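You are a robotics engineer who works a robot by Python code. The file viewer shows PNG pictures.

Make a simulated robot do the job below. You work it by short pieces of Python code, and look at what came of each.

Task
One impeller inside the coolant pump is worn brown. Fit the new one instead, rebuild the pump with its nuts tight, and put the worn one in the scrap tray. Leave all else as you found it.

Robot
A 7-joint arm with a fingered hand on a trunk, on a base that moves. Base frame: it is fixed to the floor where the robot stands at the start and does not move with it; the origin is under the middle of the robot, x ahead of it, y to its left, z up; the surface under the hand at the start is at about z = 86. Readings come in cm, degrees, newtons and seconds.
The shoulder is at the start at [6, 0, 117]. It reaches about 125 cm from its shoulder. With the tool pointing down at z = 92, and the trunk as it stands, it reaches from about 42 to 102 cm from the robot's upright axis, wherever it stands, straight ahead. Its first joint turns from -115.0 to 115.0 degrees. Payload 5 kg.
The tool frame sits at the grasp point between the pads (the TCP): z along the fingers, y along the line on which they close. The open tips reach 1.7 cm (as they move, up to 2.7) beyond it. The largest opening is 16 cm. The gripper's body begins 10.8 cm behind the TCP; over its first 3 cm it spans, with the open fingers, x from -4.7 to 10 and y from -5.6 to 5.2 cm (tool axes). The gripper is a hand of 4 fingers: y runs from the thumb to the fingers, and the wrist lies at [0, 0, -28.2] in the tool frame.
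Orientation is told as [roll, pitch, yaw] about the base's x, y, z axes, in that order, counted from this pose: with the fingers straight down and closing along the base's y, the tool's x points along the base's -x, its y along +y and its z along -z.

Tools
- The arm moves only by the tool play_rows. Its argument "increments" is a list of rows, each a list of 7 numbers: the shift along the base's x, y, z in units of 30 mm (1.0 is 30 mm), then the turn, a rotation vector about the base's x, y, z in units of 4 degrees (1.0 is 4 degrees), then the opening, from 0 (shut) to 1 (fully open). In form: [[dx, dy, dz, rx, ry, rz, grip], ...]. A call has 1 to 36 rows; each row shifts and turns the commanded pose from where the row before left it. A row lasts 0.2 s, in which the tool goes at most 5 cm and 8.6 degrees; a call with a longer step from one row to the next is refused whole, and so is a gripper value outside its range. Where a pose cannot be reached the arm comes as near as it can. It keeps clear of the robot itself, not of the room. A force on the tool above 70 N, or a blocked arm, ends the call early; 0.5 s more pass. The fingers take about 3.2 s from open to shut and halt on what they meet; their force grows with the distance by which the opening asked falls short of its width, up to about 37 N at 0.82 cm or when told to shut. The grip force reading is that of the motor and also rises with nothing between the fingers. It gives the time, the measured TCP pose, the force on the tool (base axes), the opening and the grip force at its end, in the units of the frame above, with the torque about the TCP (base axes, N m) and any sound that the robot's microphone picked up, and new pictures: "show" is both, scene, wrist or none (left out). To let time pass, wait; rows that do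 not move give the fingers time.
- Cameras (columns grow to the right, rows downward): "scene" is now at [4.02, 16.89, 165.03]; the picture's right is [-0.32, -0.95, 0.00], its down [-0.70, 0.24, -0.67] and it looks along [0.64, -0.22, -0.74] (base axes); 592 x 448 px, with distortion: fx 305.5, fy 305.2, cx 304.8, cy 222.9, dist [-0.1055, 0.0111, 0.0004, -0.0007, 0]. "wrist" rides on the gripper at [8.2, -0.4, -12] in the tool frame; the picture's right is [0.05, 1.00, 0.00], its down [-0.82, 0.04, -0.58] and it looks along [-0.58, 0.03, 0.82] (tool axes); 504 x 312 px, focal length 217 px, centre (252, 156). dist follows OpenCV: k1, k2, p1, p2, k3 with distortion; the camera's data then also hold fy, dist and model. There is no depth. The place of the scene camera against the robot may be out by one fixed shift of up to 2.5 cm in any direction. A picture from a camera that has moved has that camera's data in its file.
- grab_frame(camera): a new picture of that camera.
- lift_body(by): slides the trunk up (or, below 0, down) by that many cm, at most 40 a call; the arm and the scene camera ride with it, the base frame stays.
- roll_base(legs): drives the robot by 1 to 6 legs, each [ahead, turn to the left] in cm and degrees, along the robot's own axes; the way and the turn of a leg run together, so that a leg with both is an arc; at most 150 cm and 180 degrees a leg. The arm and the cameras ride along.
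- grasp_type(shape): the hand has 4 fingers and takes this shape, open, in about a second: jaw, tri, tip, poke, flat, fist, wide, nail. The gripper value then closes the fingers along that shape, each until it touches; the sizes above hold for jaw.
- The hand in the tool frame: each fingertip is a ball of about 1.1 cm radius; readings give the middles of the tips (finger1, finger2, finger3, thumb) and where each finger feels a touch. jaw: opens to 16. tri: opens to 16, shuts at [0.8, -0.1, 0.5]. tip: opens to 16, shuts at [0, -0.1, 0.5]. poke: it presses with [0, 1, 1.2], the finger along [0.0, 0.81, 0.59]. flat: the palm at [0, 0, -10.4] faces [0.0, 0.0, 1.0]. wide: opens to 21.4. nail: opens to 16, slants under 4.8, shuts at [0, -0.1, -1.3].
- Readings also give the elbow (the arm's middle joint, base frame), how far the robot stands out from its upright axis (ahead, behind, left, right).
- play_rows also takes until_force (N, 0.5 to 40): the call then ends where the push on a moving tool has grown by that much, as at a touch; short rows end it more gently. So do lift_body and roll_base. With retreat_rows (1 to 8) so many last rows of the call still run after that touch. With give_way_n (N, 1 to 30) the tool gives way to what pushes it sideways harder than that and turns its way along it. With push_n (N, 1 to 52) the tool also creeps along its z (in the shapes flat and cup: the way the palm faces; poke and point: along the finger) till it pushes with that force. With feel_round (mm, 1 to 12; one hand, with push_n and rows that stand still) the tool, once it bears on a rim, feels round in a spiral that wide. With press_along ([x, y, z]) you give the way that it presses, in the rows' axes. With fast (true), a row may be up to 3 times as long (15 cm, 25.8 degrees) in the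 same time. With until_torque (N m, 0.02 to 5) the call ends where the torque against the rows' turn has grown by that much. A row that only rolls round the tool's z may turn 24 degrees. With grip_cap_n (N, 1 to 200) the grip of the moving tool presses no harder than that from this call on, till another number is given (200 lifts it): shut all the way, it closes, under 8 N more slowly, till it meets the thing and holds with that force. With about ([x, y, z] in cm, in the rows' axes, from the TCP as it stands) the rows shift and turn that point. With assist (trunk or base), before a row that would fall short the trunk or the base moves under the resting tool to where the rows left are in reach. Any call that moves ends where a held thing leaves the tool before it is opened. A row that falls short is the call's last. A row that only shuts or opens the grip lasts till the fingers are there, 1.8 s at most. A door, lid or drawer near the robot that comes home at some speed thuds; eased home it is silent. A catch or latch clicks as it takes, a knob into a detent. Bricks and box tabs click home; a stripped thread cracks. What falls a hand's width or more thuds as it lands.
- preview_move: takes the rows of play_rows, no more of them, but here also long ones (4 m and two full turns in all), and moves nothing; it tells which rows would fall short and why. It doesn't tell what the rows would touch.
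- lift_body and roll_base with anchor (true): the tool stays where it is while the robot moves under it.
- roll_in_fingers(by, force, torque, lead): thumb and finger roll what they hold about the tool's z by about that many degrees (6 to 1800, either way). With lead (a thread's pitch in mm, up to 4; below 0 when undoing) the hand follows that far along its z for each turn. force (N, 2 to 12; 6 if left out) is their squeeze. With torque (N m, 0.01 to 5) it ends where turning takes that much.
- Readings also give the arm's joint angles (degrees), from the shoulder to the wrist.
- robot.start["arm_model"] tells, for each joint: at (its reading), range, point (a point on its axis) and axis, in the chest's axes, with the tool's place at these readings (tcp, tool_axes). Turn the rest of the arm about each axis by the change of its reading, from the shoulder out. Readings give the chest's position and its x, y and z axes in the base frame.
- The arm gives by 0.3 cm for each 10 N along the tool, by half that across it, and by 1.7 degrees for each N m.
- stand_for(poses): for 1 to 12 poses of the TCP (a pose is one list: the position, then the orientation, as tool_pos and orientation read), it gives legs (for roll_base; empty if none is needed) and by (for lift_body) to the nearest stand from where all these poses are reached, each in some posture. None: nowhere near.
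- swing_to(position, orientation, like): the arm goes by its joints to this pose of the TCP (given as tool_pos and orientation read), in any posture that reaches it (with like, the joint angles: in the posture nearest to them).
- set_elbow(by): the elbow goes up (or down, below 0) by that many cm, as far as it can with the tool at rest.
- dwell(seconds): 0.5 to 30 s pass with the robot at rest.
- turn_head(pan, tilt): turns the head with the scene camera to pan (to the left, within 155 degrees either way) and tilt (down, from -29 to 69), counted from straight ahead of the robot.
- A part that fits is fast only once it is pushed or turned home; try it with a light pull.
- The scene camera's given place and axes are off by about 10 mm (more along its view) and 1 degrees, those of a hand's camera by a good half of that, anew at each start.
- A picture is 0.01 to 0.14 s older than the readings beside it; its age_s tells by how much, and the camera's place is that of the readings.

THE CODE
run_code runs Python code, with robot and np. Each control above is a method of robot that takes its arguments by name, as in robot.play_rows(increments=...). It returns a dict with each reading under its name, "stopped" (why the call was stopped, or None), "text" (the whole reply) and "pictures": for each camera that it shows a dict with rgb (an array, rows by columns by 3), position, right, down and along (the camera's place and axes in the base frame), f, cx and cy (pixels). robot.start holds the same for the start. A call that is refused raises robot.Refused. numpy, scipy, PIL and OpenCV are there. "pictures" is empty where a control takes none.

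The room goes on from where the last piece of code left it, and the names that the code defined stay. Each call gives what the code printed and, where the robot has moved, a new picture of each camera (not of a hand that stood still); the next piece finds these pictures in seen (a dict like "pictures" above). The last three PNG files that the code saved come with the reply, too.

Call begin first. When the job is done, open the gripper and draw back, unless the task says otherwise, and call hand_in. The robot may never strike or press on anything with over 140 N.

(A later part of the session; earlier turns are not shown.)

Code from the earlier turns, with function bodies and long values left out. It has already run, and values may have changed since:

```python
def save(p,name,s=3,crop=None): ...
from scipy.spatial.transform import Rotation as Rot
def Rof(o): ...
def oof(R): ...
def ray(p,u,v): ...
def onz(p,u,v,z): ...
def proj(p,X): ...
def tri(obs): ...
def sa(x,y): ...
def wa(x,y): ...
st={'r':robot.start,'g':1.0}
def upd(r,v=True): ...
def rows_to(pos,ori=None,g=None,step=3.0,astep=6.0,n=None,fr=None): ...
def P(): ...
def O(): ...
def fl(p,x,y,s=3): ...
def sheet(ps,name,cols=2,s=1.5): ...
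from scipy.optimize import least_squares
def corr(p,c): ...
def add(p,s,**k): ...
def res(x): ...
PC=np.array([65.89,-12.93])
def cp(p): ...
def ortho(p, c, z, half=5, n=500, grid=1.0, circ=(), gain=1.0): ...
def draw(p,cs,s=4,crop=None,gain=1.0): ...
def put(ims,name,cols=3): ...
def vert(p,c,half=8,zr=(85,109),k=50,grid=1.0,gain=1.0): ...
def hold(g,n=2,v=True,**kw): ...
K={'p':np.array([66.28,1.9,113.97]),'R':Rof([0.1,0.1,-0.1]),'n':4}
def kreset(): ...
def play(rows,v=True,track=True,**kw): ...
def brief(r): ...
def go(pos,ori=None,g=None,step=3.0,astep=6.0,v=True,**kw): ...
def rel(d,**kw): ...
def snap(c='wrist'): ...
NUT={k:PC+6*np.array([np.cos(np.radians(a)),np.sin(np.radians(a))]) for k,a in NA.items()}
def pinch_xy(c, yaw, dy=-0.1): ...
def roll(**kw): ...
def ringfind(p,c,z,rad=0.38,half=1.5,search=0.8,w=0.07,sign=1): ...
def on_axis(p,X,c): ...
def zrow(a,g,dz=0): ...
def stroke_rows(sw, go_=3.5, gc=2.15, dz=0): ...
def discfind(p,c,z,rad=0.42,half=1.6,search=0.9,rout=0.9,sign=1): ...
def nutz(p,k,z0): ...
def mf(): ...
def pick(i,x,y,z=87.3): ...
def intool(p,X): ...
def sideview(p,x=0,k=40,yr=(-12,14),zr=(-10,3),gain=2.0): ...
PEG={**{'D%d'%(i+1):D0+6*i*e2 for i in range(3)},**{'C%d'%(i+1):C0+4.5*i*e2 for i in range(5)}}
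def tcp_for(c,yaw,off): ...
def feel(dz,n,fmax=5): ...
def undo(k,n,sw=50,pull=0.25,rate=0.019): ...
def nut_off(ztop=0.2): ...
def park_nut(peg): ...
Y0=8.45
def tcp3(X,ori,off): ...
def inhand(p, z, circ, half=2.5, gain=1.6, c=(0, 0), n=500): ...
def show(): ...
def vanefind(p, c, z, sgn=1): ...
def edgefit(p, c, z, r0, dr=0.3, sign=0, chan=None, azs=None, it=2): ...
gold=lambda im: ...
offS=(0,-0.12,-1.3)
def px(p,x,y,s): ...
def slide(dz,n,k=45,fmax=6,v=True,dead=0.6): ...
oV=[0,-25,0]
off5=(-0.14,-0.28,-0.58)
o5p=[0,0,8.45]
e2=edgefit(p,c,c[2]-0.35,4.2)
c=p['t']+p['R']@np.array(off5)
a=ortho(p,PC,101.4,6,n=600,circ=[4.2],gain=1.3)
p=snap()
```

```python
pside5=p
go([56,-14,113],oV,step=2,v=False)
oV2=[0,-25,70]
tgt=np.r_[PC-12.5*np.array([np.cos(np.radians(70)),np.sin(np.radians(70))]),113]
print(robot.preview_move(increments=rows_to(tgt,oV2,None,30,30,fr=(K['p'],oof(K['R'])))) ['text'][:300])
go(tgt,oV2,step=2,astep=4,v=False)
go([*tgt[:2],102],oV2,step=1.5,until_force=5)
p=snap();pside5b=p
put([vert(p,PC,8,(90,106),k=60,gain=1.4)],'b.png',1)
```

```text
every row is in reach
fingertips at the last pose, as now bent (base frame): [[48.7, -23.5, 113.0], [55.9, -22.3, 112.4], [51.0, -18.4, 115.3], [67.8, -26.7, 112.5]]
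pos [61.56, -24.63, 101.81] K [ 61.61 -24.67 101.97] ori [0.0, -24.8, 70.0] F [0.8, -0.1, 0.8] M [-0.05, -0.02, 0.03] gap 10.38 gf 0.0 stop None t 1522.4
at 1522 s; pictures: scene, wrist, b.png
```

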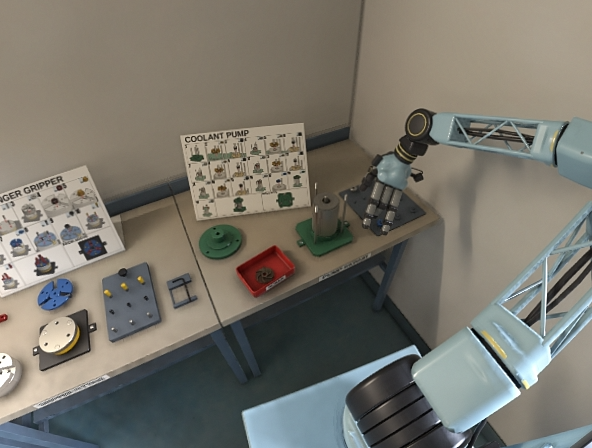

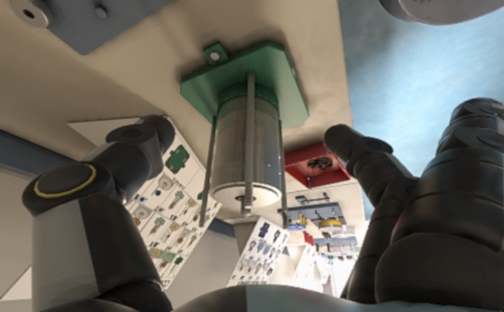

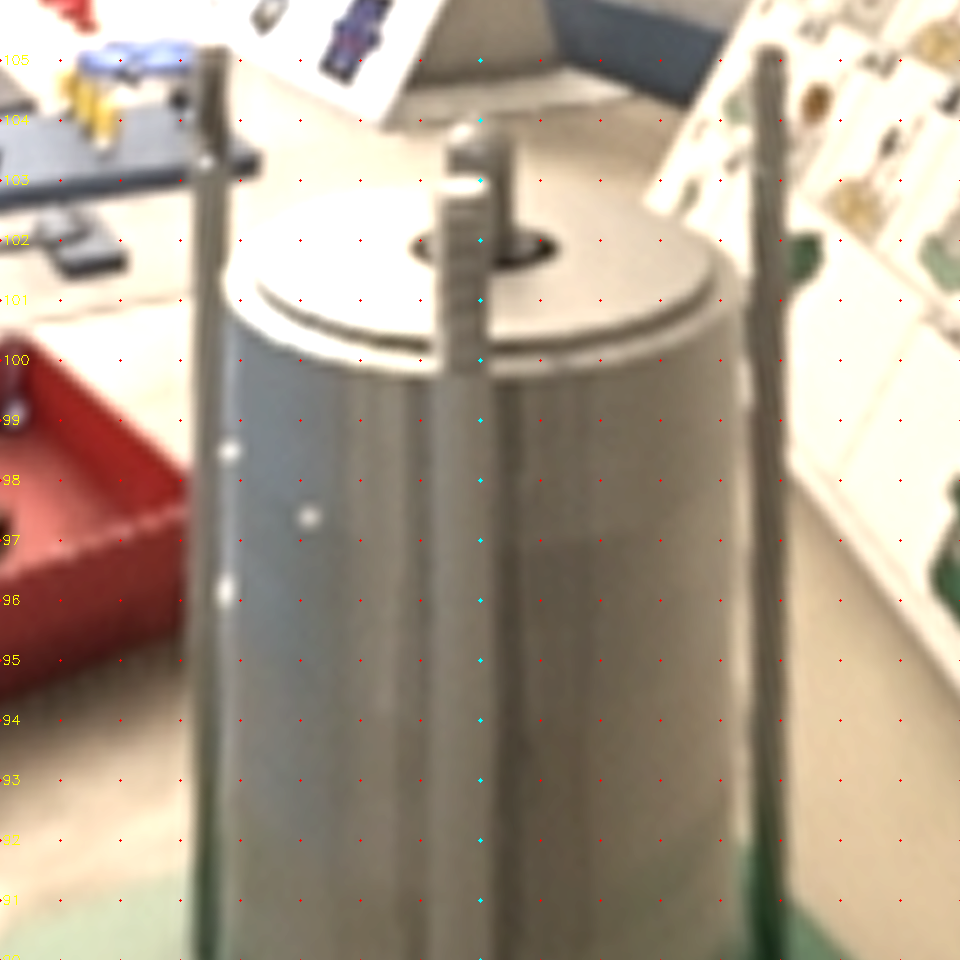

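```python
go([*tgt[:2],112],oV2,step=2,v=False)
oR=[3,0,55];A1=PEG['A1']
go(tcp3([*A1,110],oR,offS),oR,step=2,astep=4,v=False)
upd(robot.grasp_type(shape='nail'),False);st['g']=1
hold(4.0/16,3,v=False);hold(4.0/16,3,v=False)
go(tcp3([*A1,92.0],oR,offS),oR,step=2,until_force=5);hold(4.0/16,2,v=False)
p=snap()
blue=lambda im: im[...,2]-im[...,0]
e=edgefit(p,A1,88.1,1.4,chan=blue,azs=range(-40,150,5));print(e)
put([ortho(p,A1,88.1,3,n=600,circ=[0.65,1.4],gain=1.6),ortho(p,A1,87.3,3,n=600,circ=[1.4],gain=1.6)],'a.png',2)
```

```text
pos [62.1, -32.85, 90.78] K [ 62.17 -32.95  90.72] ori [3.1, -0.2, 55.1] F [-0.2, 0.4, 0.0] M [0.01, 0.02, -0.02] gap 3.99 gf 0.1 stop None t 1538.9
(array([ 62.44, -32.93,  88.1 ]), np.float64(1.417), 0.014)
at 1539 s; pictures: scene, wrist, a.png
```

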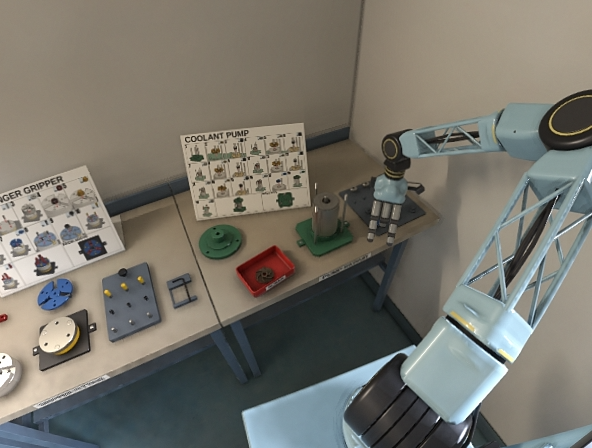

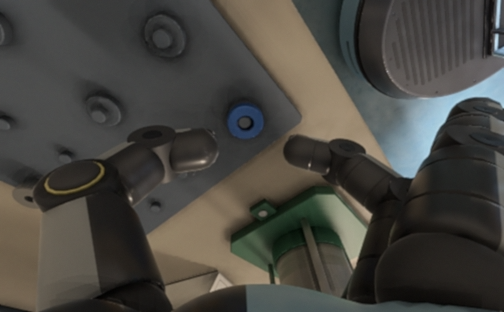

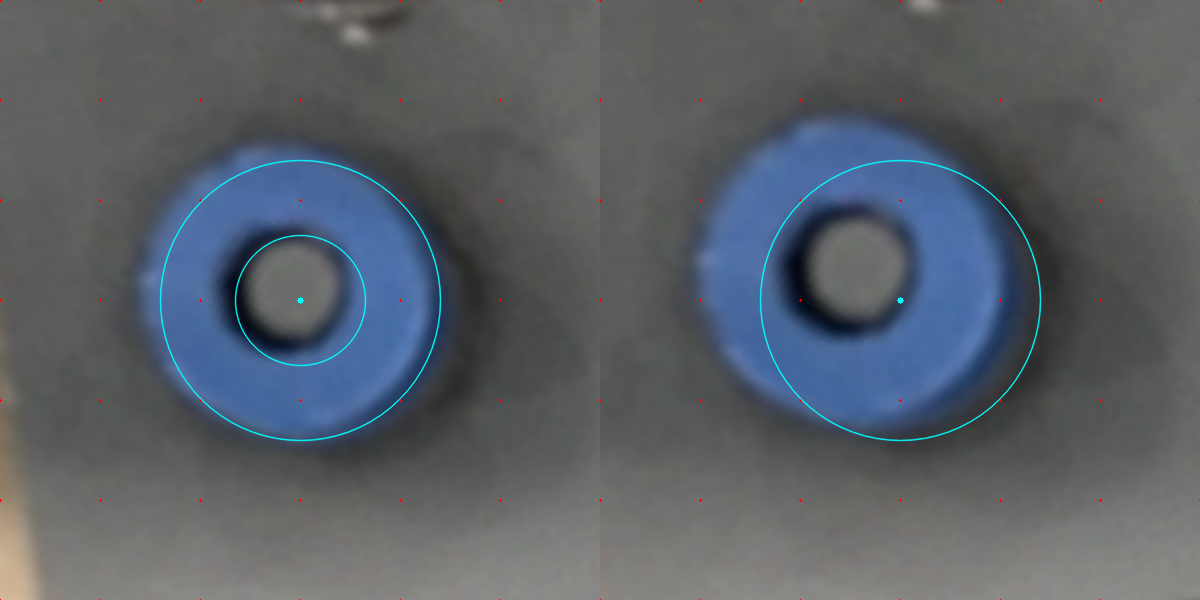

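```python
RG=np.array([62.41,-32.97])
go(tcp3([*RG,88.5],oR,(0,-0.15,-1.3)),oR,step=0.7,until_force=4);hold(4.0/16,2,v=False)
feel(-0.15,6,fmax=1.0)
p=snap();e=edgefit(p,RG,88.1,1.4,chan=blue,azs=range(-40,150,5));print(e,intool(p,e[0]))
put([inhand(p,-(88.1-p['t'][2]),[0.65,1.4],half=3.5,c=(0,-0.15),gain=1.7),ortho(p,RG,88.1,3.5,circ=[0.65,1.4],gain=1.7)],'a.png',2)
```

```text
pos [62.22, -32.87, 87.11] K [ 62.23 -32.85  87.19] ori [3.1, -0.2, 54.9] F [-0.5, -0.9, -0.6] M [0.03, 0.0, -0.02] gap 3.99 gf 0.2 stop None t 1541.2
87.04 [62.19, -32.77, 86.97] [ 0.48 -0.21  0.01] gap 3.99 0.1 None 
86.89 [62.21, -32.81, 86.93] [ 0.24 -0.03  0.22] gap 3.99 0.0 None 
86.74 [62.22, -32.85, 86.76] [0.21 0.04 0.14] gap 3.99 0.1 None 
86.59 [62.16, -32.81, 86.47] [-0.22 -0.46  1.98] gap 4.0 0.1 [None, None, None, [0.03, -3.24, -0.04]] 
(array([ 62.38, -32.99,  88.1 ]), np.float64(1.39), 0.008) [ 0.07 -0.18 -1.54]
at 1545 s; pictures: scene, wrist, a.png
```

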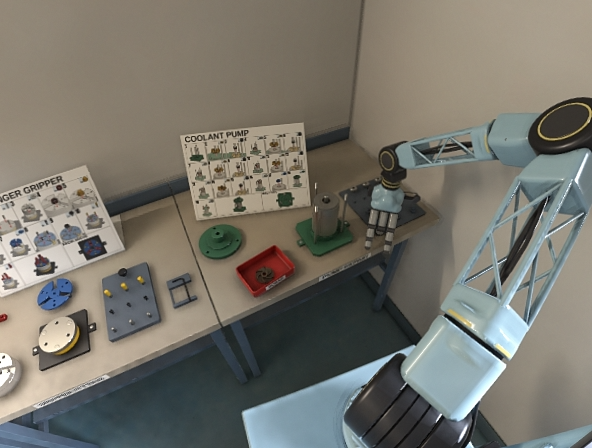

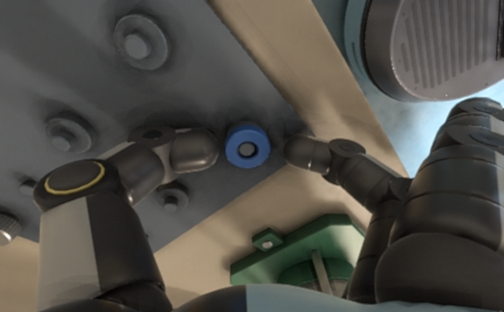

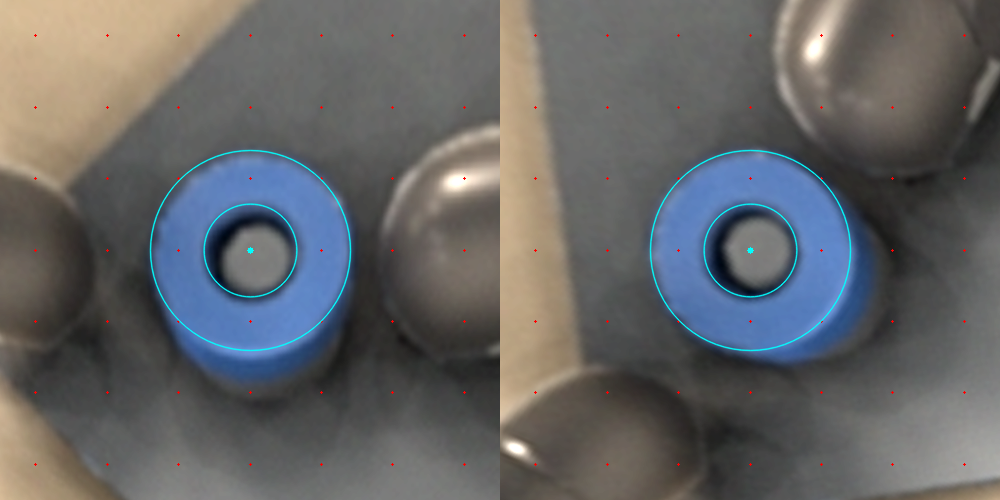

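```python
rel([0,0,0.03],v=False,track=False)
hold(1.8/16,3,grip_cap_n=9);show()
r=rel([0,0,0.6],step=0.3);show()
r=rel([0,0,3.0],step=0.8);show()
p=snap()
put([inhand(p,-1.55,[0.65,1.4],half=3,c=(0,-0.15),gain=1.7),inhand(p,-0.75,[0.65,1.4],half=3,c=(0,-0.15),gain=1.7)],'a.png',2)
```

```text
pos [62.2, -32.8, 86.45] K [ 62.23 -32.85  86.62] ori [3.3, -0.3, 54.9] F [2.5, -0.6, 1.9] M [0.07, 0.12, 0.05] gap 2.3 gf 9.1 stop None t 1547.6
    {'mean force': [1.3, -0.71, 0.9], 'touch': [None, [0.02, 1.14, -1.28], [-2.98, 9.93, 1.15], [0.17, -1.53, -1.29]]}
  z 86.45 K 86.62 F [ 1.3  -0.71  0.9 ] gap 2.3 gf 9.1 [-0.04, 1.97, -1.28] [0.02, -2.54, -1.45] T [None, [0.02, 1.14, -1.28], [-2.98, 9.93, 1.15], [0.17, -1.53, -1.29]] 
pos [62.21, -32.84, 87.15] K [ 62.23 -32.85  87.21] ori [3.1, -0.3, 55.0] F [1.7, 0.2, 0.5] M [-0.03, 0.02, -0.02] gap 2.27 gf 8.6 stop None t 1548.4
    {'touch': [None, [0.26, 1.2, -1.29], None, [0.17, -1.52, -1.27]]}
  z 87.15 K 87.21 F [1.7 0.2 0.5] gap 2.27 gf 8.6 [-0.04, 1.97, -1.28] [0.02, -2.54, -1.45] T [None, [0.26, 1.2, -1.29], None, [0.17, -1.52, -1.27]] 
pos [62.3, -32.72, 90.23] K [ 62.24 -32.83  90.21] ori [3.1, -0.2, 54.8] F [-0.1, -0.2, -0.1] M [-0.01, -0.01, -0.02] gap 2.26 gf 8.3 stop None t 1549.8
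    {'touch': [None, [0.25, 1.18, -1.3], None, [0.21, -1.49, -1.3]]}
  z 90.23 K 90.21 F [-0.1 -0.2 -0.1] gap 2.26 gf 8.3 [-0.04, 1.97, -1.28] [0.02, -2.54, -1.45] T [None, [0.25, 1.18, -1.3], None, [0.21, -1.49, -1.3]]
at 1550 s; pictures: scene, wrist, a.png
```

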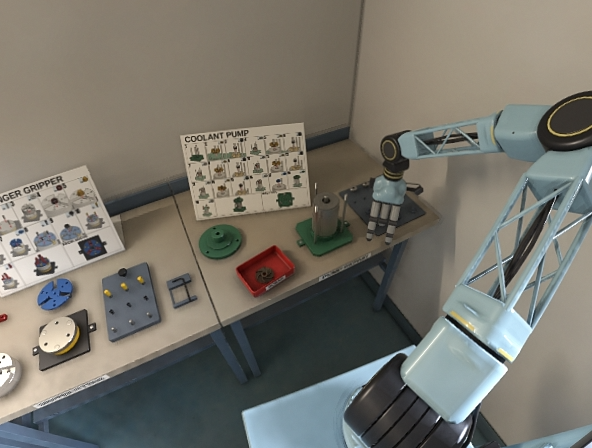

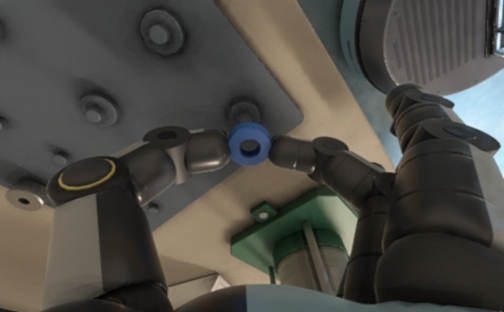

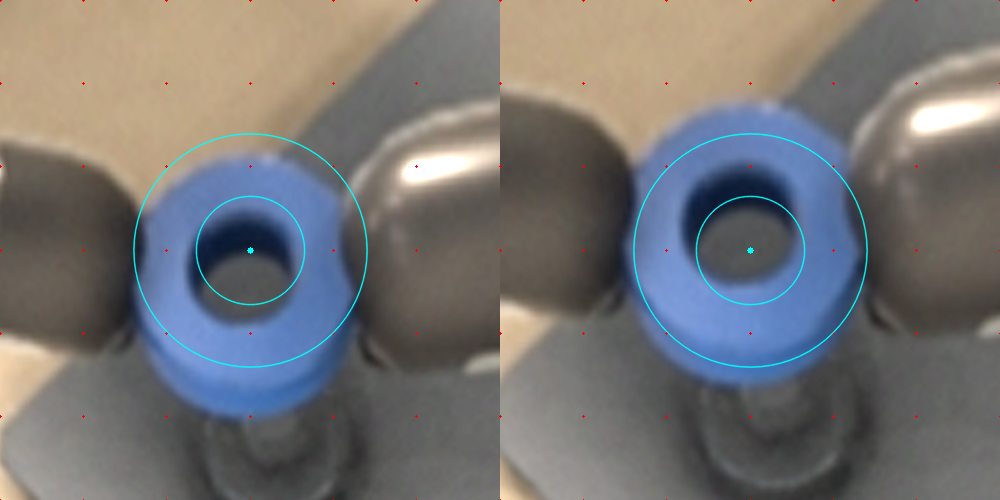

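```python
rel([0,0,19],step=2.0,v=False)
oR5=[1.5,0,8.45]
offb=(0.22,-0.07,-0.75)
go(tcp3([*PC,109.5],oR5,offb),oR5,step=1.5,astep=3,v=False)
go(tcp3([PC[0]+0.08,PC[1],105.2],oR5,offb),oR5,step=1.0,until_force=5);hold(st['g'],3,v=False);show()
p=snap()
ims=[inhand(p,-1.55,[0.65,1.4],half=2.2,c=(0.22,-0.05),n=600),inhand(p,-0.75,[0.65,1.4],half=2.2,c=offb[:2],n=600),ortho(p,PC,103.75,2.2,circ=[0.42,0.6],gain=1.5,n=600)]
print(intool(p,np.r_[PC,103.65]))
put(ims,'a.png',3)
```

```text
pos [66.07, -12.79, 104.36] K [ 66.16 -12.81 104.44] ori [1.7, -0.1, 8.3] F [0.1, 0.6, 0.2] M [0.06, 0.05, 0.03] gap 2.23 gf 9.8 stop None t 1557.8
    {'touch': [None, [0.21, 1.35, -1.34], None, [0.21, -1.4, -1.38]]}
  z 104.39 K 104.44 F [0.23 0.01 0.16] gap 2.23 gf 9.7 [0.0, 2.14, -1.24] [-0.01, -2.4, -1.42] T [None, [0.15, 1.26, -1.25], None, [0.22, -1.4, -1.45]] 
[ 0.19 -0.14  0.76]
at 1559 s; pictures: scene, wrist, a.png
```

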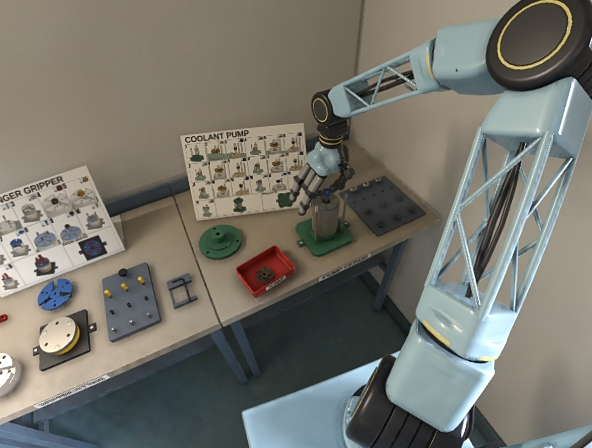

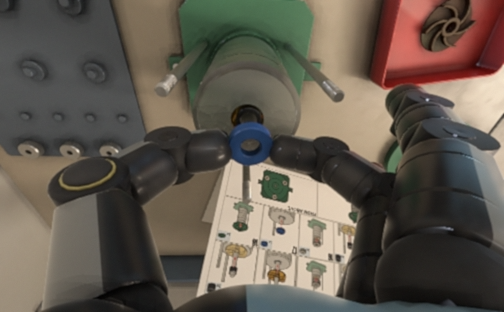

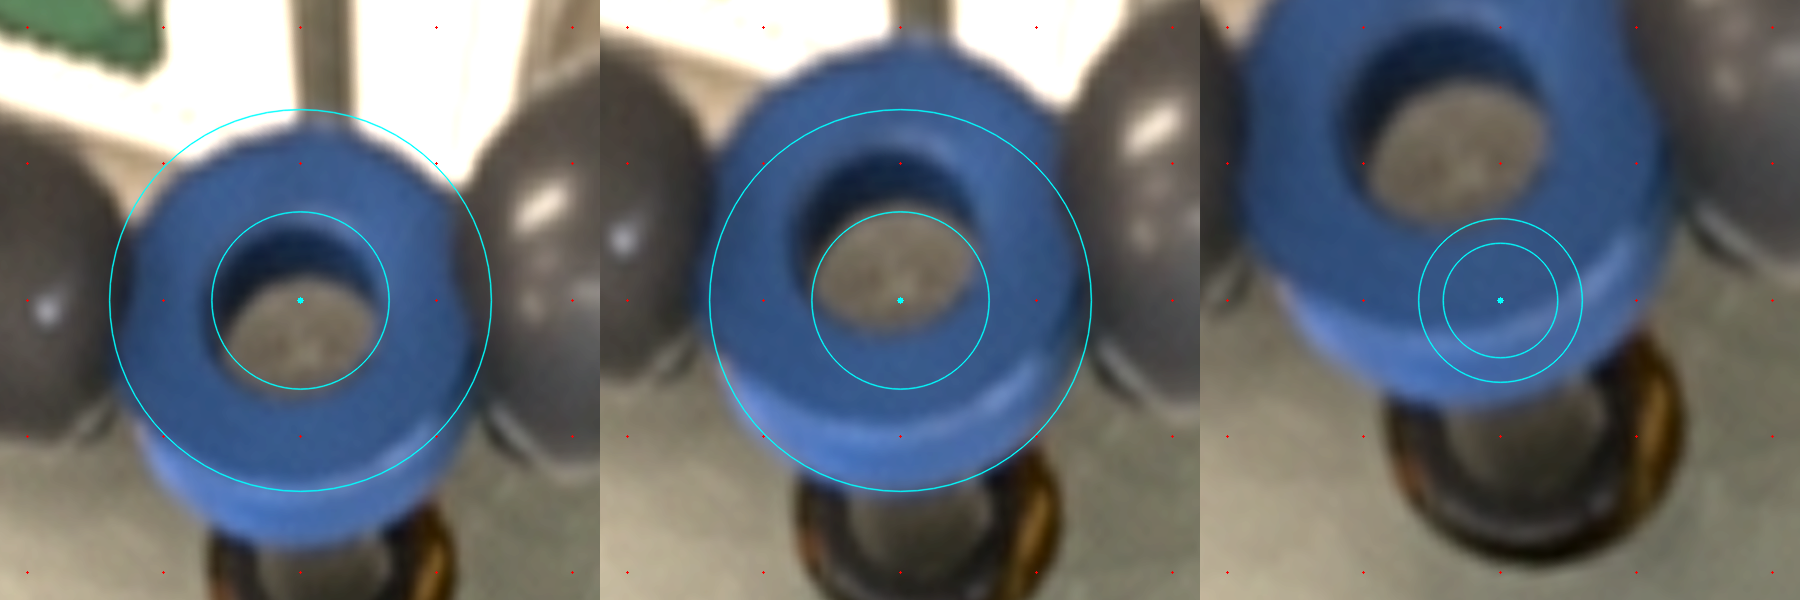

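```python
offb=(0.23,0.0,-0.75)
go(tcp3([PC[0]+0.08,PC[1],104.0],oR5,offb),oR5,step=0.4,until_force=3,track=False);hold(st['g'],3,v=False);show()
p=snap()
ims=[inhand(p,-0.75,[0.65,1.4],half=2.2,c=offb[:2],n=600),ortho(p,PC,103.75,2.2,circ=[0.42,0.6],gain=1.5,n=600)]
print(intool(p,np.r_[PC,103.65]))
put(ims,'a.png',2)
```

```text
pos [66.16, -13.08, 103.01] K [ 66.19 -12.88 103.25] ori [1.7, -0.2, 8.3] F [0.4, -0.6, -0.4] M [0.03, 0.0, 0.0] gap 2.26 gf 8.9 stop None t 1559.6
    {'touch': [None, [0.24, 1.26, -1.28], None, [0.13, -1.4, -1.45]]}
  z 103.02 K 103.25 F [ 0.13 -0.27  0.13] gap 2.26 gf 9.1 [0.02, 2.14, -1.24] [-0.01, -2.4, -1.42] T [None, [0.18, 1.31, -1.23], None, [0.21, -1.39, -1.39]] 
[ 0.27  0.11 -0.52]
at 1560 s; pictures: scene, wrist, a.png
```

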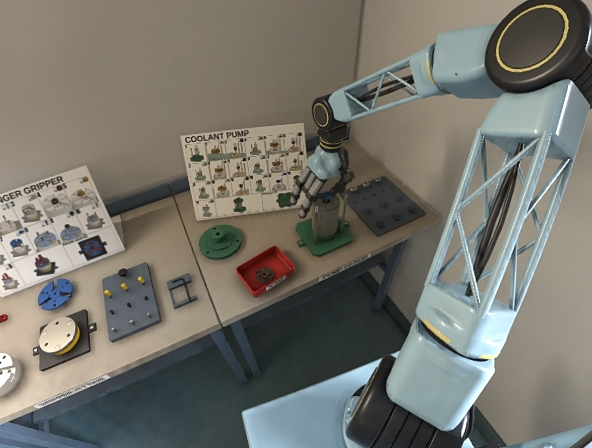

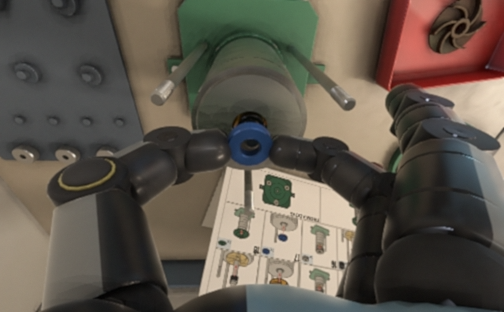

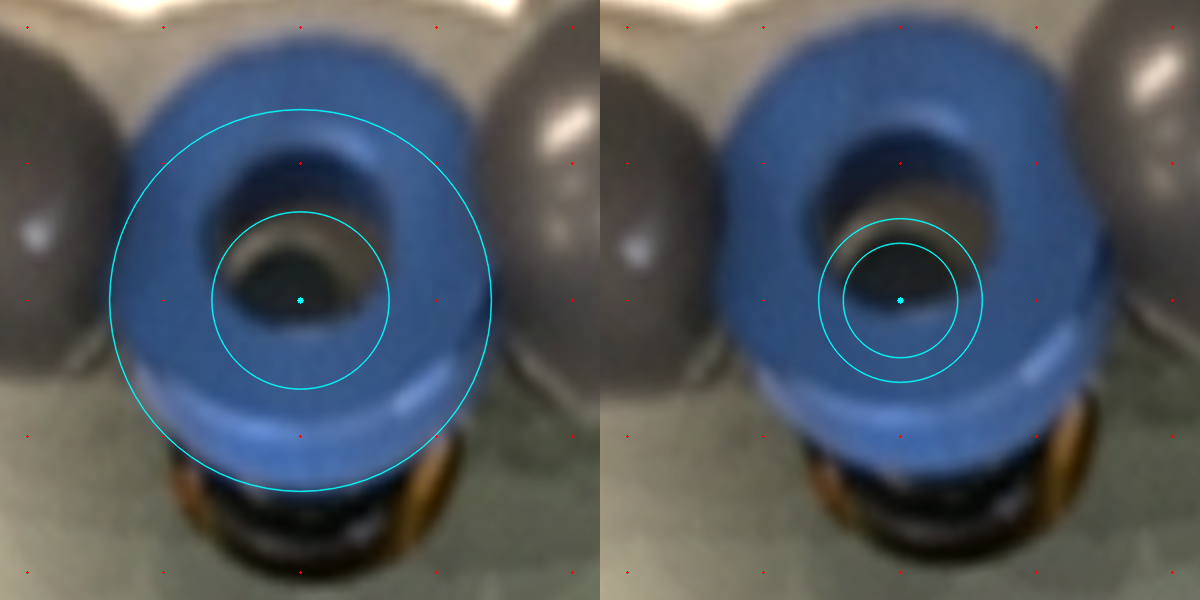

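```python
rel(K['R']@np.array([-0.03,0.09,0]),v=False,track=False);hold(st['g'],2,v=False)
ok=slide(-0.15,4,fmax=2.5)
p=snap();ims=[inhand(p,-1.55,[0.65,1.4],half=2.2,c=(0.3,0),n=600)]
if ok: ok=slide(-0.2,3,fmax=2.5)
if ok: feel(-0.1,5,fmax=1.5)
p=snap();ims+=[inhand(p,-1.55,[0.65,1.4],half=2.2,c=(0.3,0),n=600)]
put(ims,'a.png',2)
```

```text
[ 66.21 -12.78 103.1 ] 103.05 [ 0.49  0.22 -0.34] 2.26 8.9 [None, [0.18, 1.26, -1.26], None, [0.27, -1.36, -1.39]] 
[ 66.21 -12.78 102.95] 102.88 [-0.23  0.1  -0.21] 2.26 9.5 [None, [0.17, 1.3, -1.37], None, [0.15, -1.32, -1.38]] 
[ 66.21 -12.78 102.8 ] 102.72 [0.1  0.75 0.44] 2.27 9.1 [None, [0.22, 1.32, -1.33], None, [0.23, -1.39, -1.39]] 
[ 66.21 -12.77 102.65] 102.53 [-0.36  0.38 -0.1 ] 2.27 8.9 [None, [0.24, 1.27, -1.35], None, [0.23, -1.56, -1.4]] 
[ 66.21 -12.77 102.45] 102.25 [-0.05  0.09  0.15] 2.27 8.8 [None, [0.17, 1.33, -1.33], None, [0.12, -1.56, -1.37]] 
[ 66.21 -12.77 102.25] 102.22 [-0.34  0.47  0.09] 2.27 9.7 [None, [0.23, 1.31, -1.28], None, [0.23, -1.4, -1.43]] 
[ 66.21 -12.77 102.05] 102.04 [0.37 1.92 0.45] 2.3 8.9 [None, [0.19, 1.36, -1.35], None, [0.23, -1.39, -1.31]] 
101.95 [66.14, -12.91, 101.68] [0.01 1.72 0.44] gap 2.39 9.2 [None, [0.18, 1.32, -1.36], None, [0.2, -1.57, -1.4]] 
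101.85 [66.16, -12.73, 101.78] [1.1  0.8  0.65] gap 2.39 8.6 [None, [0.16, 1.25, -1.34], None, [0.14, -1.47, -1.32]] 
101.75 [66.24, -12.69, 101.72] [1.36 1.76 2.23] gap 2.41 8.7 [None, [0.22, 1.34, -1.39], None, [0.27, -1.67, -1.03]]
at 1570 s; pictures: scene, wrist, a.png
```

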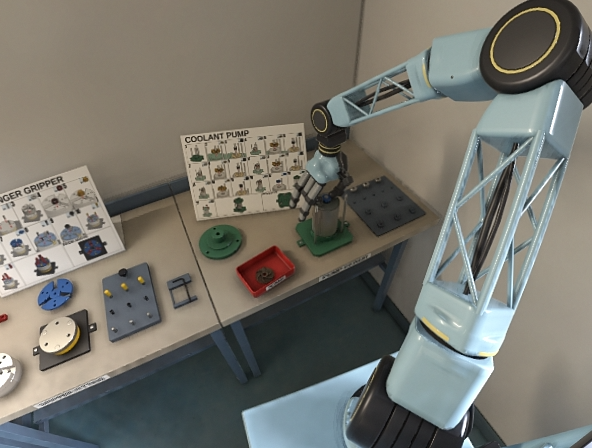

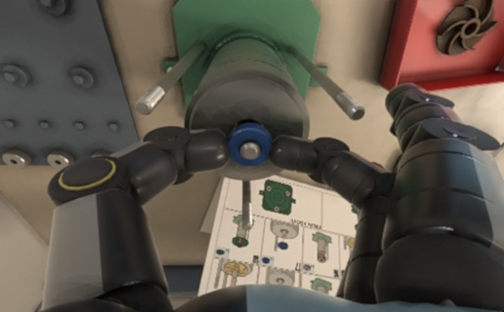

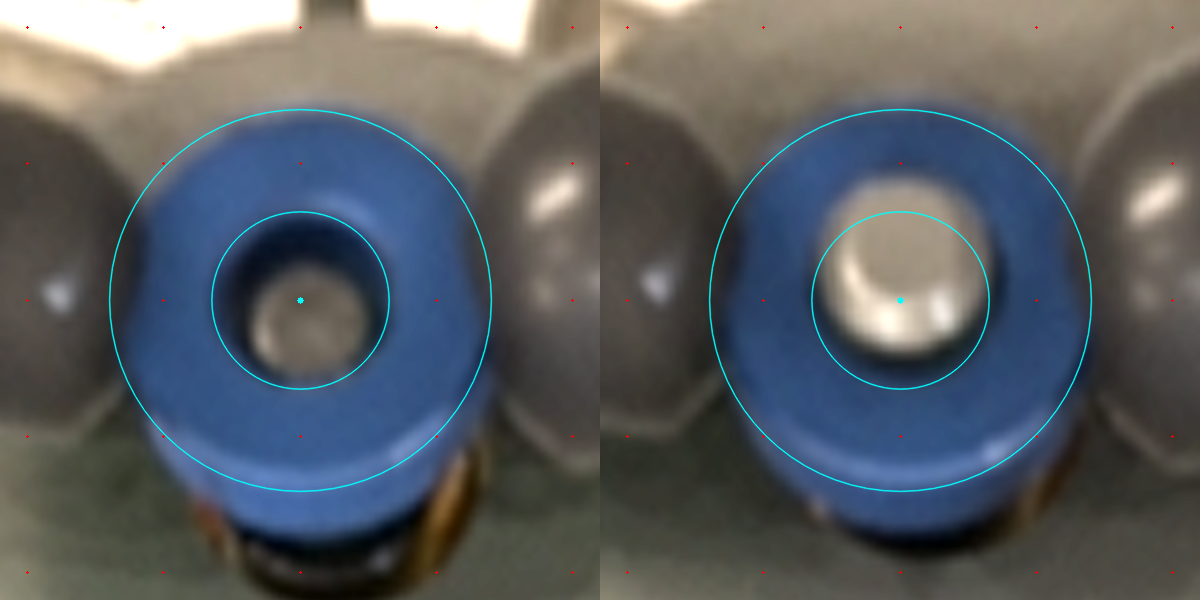

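```python
rel([0,0.02,0.12],v=False,track=False)
hold(4.0/16,3);show()
p=snap();ims=[ortho(p,PC,102.6,3,n=600,circ=[1.4],gain=1.4)]
kreset()
rel([0,0,3],step=0.8,until_force=4,v=False)
rel([0,0,8],step=1.5,v=False)
go([56,-12.9,113],oV,step=2,astep=4,v=False)
go([55,-12.9,104],oV,step=1.5,until_force=5)
p=snap()
ims+=[vert(p,PC,5,(96,106),k=60,gain=1.4)]
put(ims,'a.png',2)
```

```text
pos [66.25, -12.74, 101.76] K [ 66.21 -12.75 101.87] ori [1.5, -0.1, 8.4] F [-0.2, -0.8, 1.6] M [-0.05, -0.02, 0.02] gap 3.96 gf 0.1 stop None t 1573.3
    {'mean force': [0.23, 0.22, 1.61], 'touch': [None, None, None, [0.08, -3.28, -0.08]]}
  z 101.76 K 101.87 F [0.23 0.22 1.61] gap 3.96 gf 0.1 [0.01, 2.95, -1.2] [-0.1, -3.31, -1.37] T [None, None, None, [0.08, -3.28, -0.08]] 
pos [54.93, -12.99, 103.8] K [ 54.99 -12.92 103.96] ori [-0.4, -24.9, 0.2] F [0.1, 0.9, -1.5] M [0.02, -0.02, 0.0] gap 3.9 gf 0.1 stop None t 1583.2
at 1583 s; pictures: scene, wrist, a.png
```

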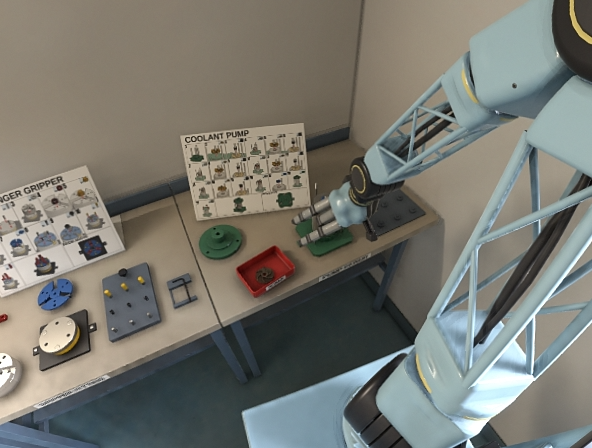

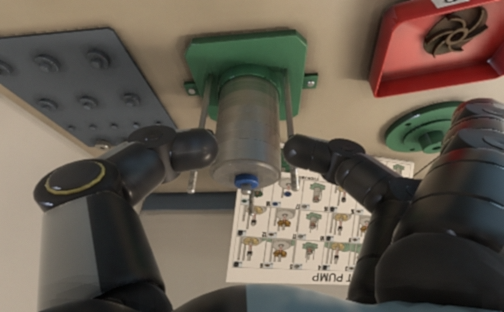

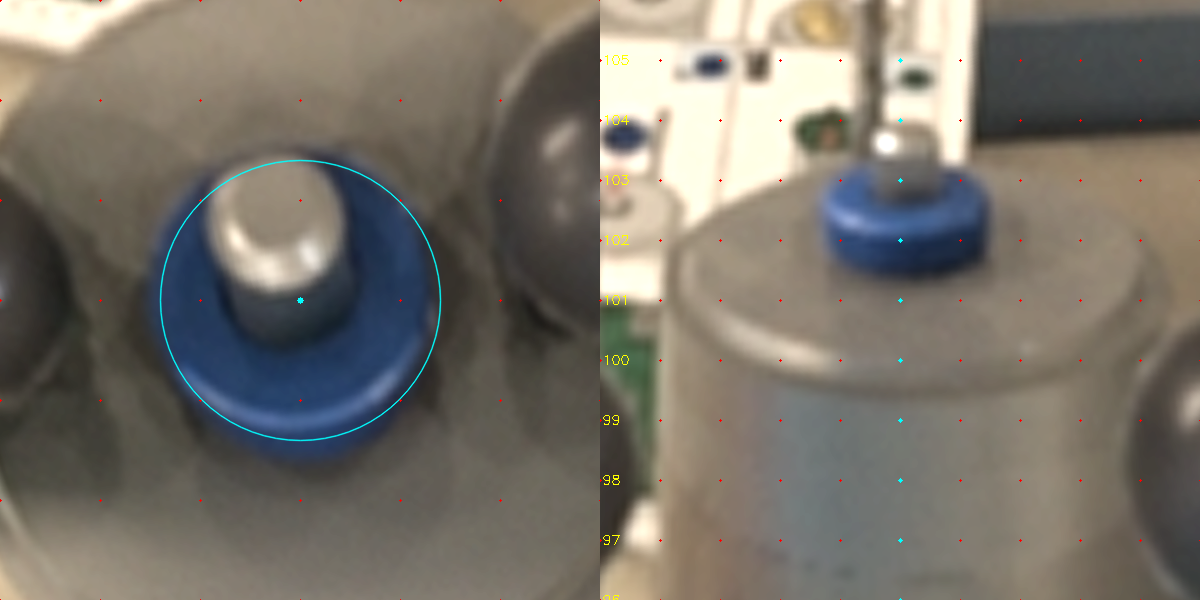

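```python
go([56,-12.9,113],oV,step=2,v=False)
CV=np.array([74.5,21.3])
go([64,5,113],[0,0,Y0],step=2.5,astep=4,v=False)
upd(robot.grasp_type(shape='tip'),False);st['g']=1
go([*CV,106],Y0,step=2.5,v=False)
go([*CV,98],Y0,g=9/16,step=1.5,until_force=5);hold(9/16,3,v=False)
p=snap();pcov=p
put([ortho(p,CV,87.35,9,n=800,circ=[6.0],gain=1.3),ortho(p,CV,90.8,4,n=800,circ=[1.8],gain=1.3)],'a.png',2)
```

```text
pos [74.58, 21.23, 98.09] K [74.51 21.29 98.01] ori [-0.2, 0.3, 8.6] F [-0.3, -0.9, 1.3] M [-0.03, -0.01, 0.04] gap 9.1 gf 0.0 stop None t 1594.3
at 1595 s; pictures: scene, wrist, a.png
```

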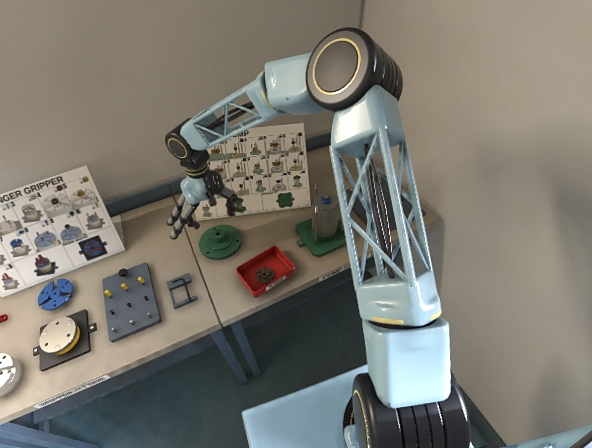

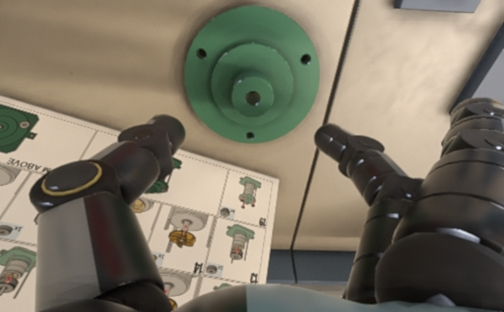

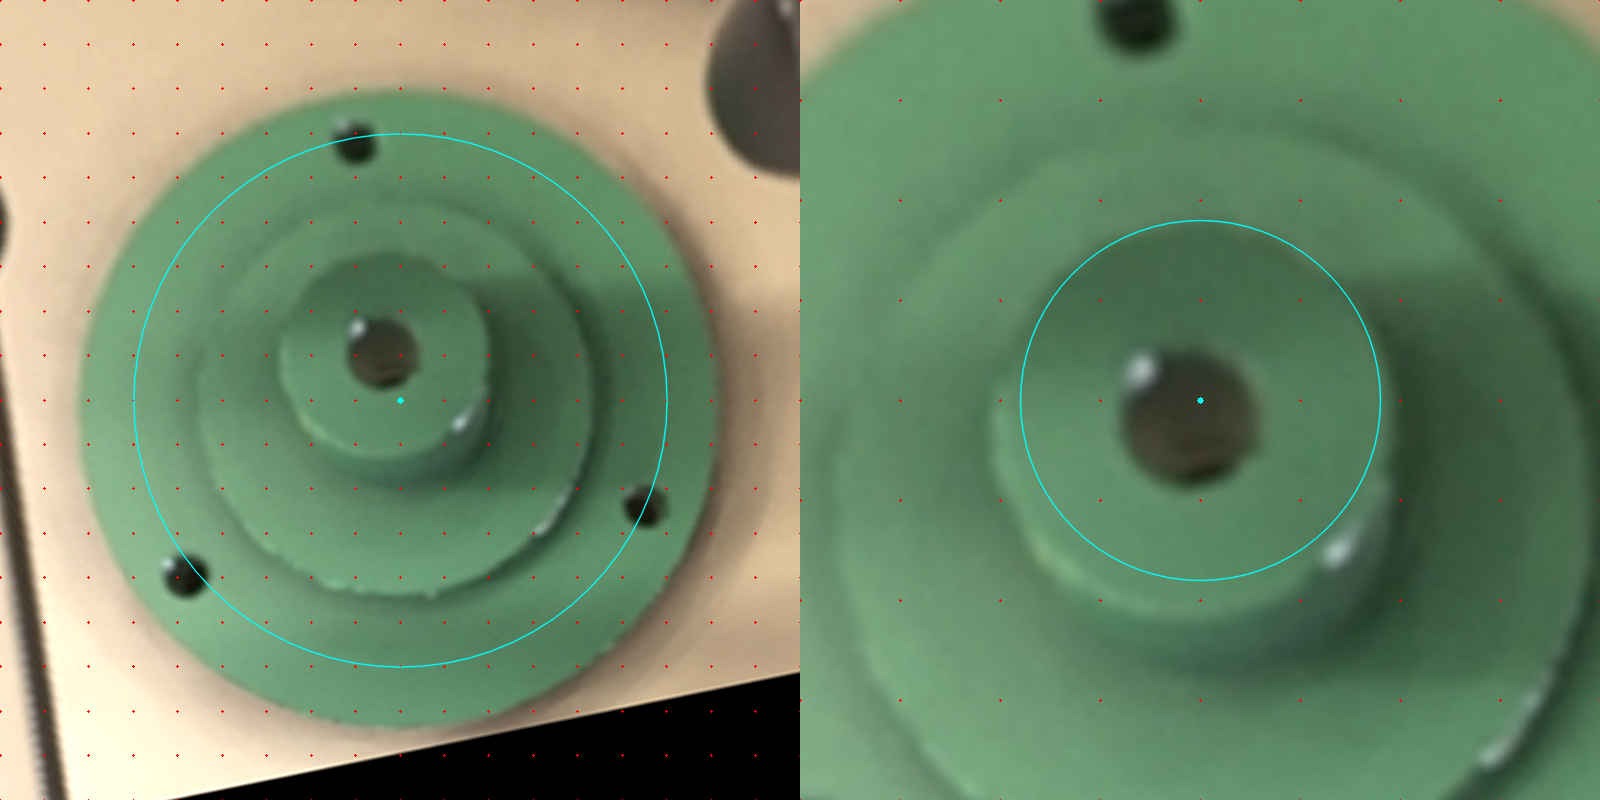

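```python
def holes(p,c,z,yaw,search=0.6):
    H=[]
    for a in (0,120,240):
        q=np.array(c[:2])+6.0*np.array([np.cos(np.radians(yaw+a)),np.sin(np.radians(yaw+a))])
        H.append(discfind(p,q,z,rad=0.47,search=search,rout=0.85)[0][:2])
    H=np.array(H);m=H.mean(0);d=H-m
    az=(np.degrees(np.arctan2(d[:,1],d[:,0]))-np.array([0,120,240])+180)%360-180
    return m,az,np.linalg.norm(d,axis=1),H
for z in (87.2,87.35,87.5): print(z,holes(pcov,[74.33,21.35],z,Y0)[:3])
print(discfind(pcov,[74.33,21.4],90.8,rad=0.68,rout=1.2,half=2.2))
d=np.array([NUT[k] for k in 'FLR']);print(d.mean(0),np.degrees(np.arctan2(*(d-d.mean(0)).T[::-1])),np.linalg.norm(d-d.mean(0),axis=1))
```

```text
87.2 (array([74.31, 21.39]), array([8.67, 8.65, 8.56]), array([6.07, 6.06, 6.07]))
87.35 (array([74.27, 21.37]), array([8.66, 8.66, 8.63]), array([6.03, 6.03, 6.03]))
87.5 (array([74.22, 21.36]), array([8.67, 8.57, 8.63]), array([5.98, 5.98, 5.99]))
(array([74.26, 21.37, 90.8 ]), np.float32(33.38011))
[ 65.89 -12.93] [   8.45  128.45 -111.55] [6. 6. 6.]
at 1595 s; pictures: none, as the robot has not moved
```

```python
CV=np.array([74.26,21.37]);oC=[0,0,8.6];offV=(-0.03,-0.15,0.5)
go(tcp3([*CV,93],oC,offV),oC,g=5.6/16,step=1.0,v=False);hold(5.6/16,3,v=False)
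go(tcp3([*CV,89.65],oC,offV),oC,step=0.6,until_force=4);hold(5.6/16,2,v=False);show()
p=snap();X=discfind(p,CV,90.8,rad=0.68,rout=1.2,half=2.2)[0];print(X,intool(p,X))
m,az,rr,H=holes(p,CV,87.4,Y0);print(m,az,rr,intool(p,np.r_[m,87.4]))
put([inhand(p,-(90.8-p['t'][2]),[0.68,2.0],half=4,c=offV[:2],gain=1.4,n=700),ortho(p,CV,87.4,9,n=700,circ=[6.0],gain=1.3)],'a.png',2)
```

```text
pos [74.33, 21.43, 90.17] K [74.23 21.5  90.15] ori [0.2, 0.1, 8.7] F [0.5, -0.2, -0.9] M [-0.01, 0.01, -0.03] gap 5.66 gf 0.1 stop None t 1599.2
  z 90.17 K 90.15 F [ 0.28 -0.25 -0.17] gap 5.66 gf 0.0 [-0.02, 3.95, 0.56] [-0.05, -3.96, 0.39] T None 
[74.29 21.3  90.8 ] [ 0.   -0.14 -0.68]
[74.3  21.31] [8.93 8.81 8.66] [6.02 6.   6.02] [-0.01 -0.15  2.72]
at 1600 s; pictures: scene, wrist, a.png
```

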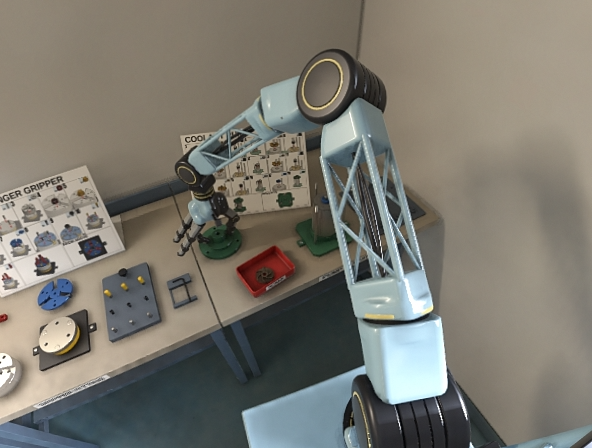

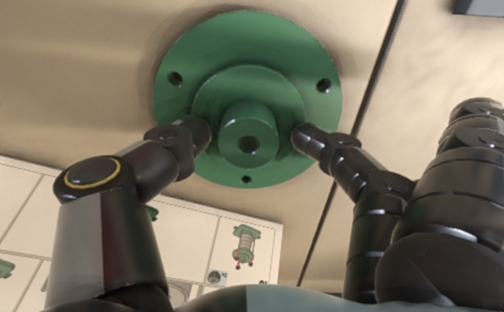

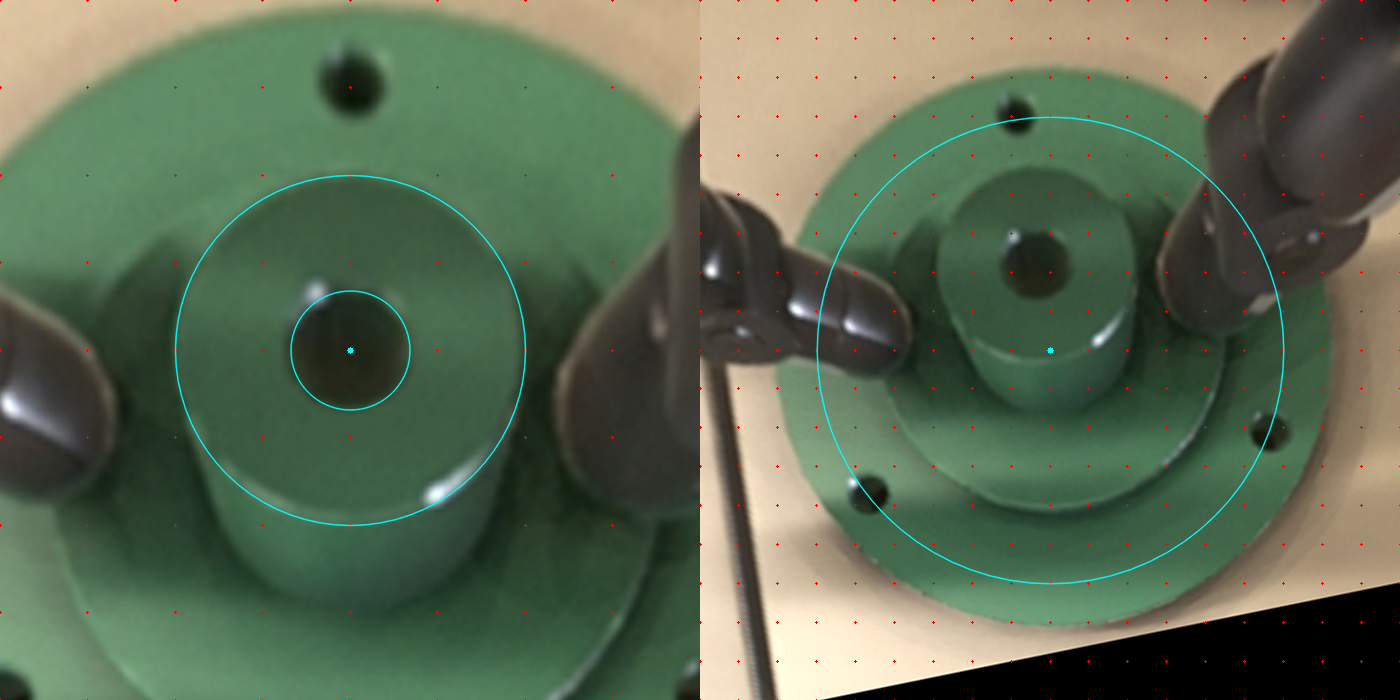

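```python
hold(2.8/16,4,grip_cap_n=200);show()
rel([0,0,1.0],step=0.25,v=False);hold(st['g'],2,v=False);show()
rel([0,0,4],step=0.8,v=False);hold(st['g'],2,v=False);show()
def cover_pose(p):
    t=p['t'];R=p['R'];yaw=oof(R)[2]
    c=t+R@np.array([0,-0.15,2.75])
    m,az,rr,H=holes(p,c,c[2],yaw)
    b0=t+R@np.array([0,-0.15,-0.65]);B=discfind(p,b0,b0[2],rad=0.68,rout=1.2,half=2.2,search=0.5)[0]
    pts=np.vstack([np.c_[H,[c[2]]*3],B]);q=cp(p);uv=proj(q,pts)
    M=np.array([[6*np.cos(a),6*np.sin(a),0] for a in np.radians([0,120,240])]+[[0,0,3.4]])
    f=lambda x:(proj(q,x[:3]+Rot.from_rotvec(x[3:],degrees=True).apply(M))-uv).ravel()
    s=least_squares(f,[*c,0,0,yaw]);x=s.x
    Rc=Rot.from_rotvec(x[3:],degrees=True)
    return x[:3],Rc.as_euler('xyz',degrees=True),intool(p,x[:3]),np.abs(s.fun).max(),R.T@Rc.as_matrix()
print('before',cover_pose(p)[:4])
p=snap();print(cover_pose(p)[:4],O())
put([ortho(p,p['t'],p['t'][2]-2.75,9,n=700,circ=[6.0],gain=1.3)],'a.png',1)
```

```text
pos [74.29, 21.39, 90.01] K [74.23 21.5  90.15] ori [0.2, 0.2, 8.7] F [0.3, -0.1, -1.7] M [0.03, 0.01, 0.0] gap 3.69 gf 37.1 stop None t 1602.0
    {'mean force': [0.19, -0.63, -0.03], 'touch': [None, [0.02, 1.96, 0.47], None, [0.06, -2.07, 0.38]]}
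  z 90.01 K 90.15 F [ 0.19 -0.63 -0.03] gap 3.69 gf 37.1 [-0.03, 2.58, 0.47] [0.01, -2.99, 0.31] T [None, [0.02, 1.96, 0.47], None, [0.06, -2.07, 0.38]] 
  z 91.22 K 91.15 F [-0.14 -0.02 -6.  ] gap 3.66 gf 37.2 [0.08, 2.73, 0.46] [-0.02, -2.85, 0.31] T [None, [0.15, 2.0, 0.55], None, [-0.01, -2.05, 0.22]] 
  z 95.08 K 95.15 F [-0.06  0.8  -6.34] gap 3.61 gf 37.0 [0.08, 2.73, 0.46] [-0.02, -2.85, 0.31] T [None, [0.06, 1.9, 0.48], None, [-0.01, -1.95, 0.3]] 
before (array([74.29, 21.3 , 87.39]), array([ 0.01, -0.2 ,  8.72]), array([-0.01, -0.15,  2.72]), np.float64(0.1730365686576647))
(array([73.89, 21.49, 92.95]), array([ 0.56,  0.84, 10.16]), array([0.29, 0.09, 2.13]), np.float64(1.9618218614925382)) [0.2 0.2 8.7]
at 1606 s; pictures: scene, wrist, a.png
```

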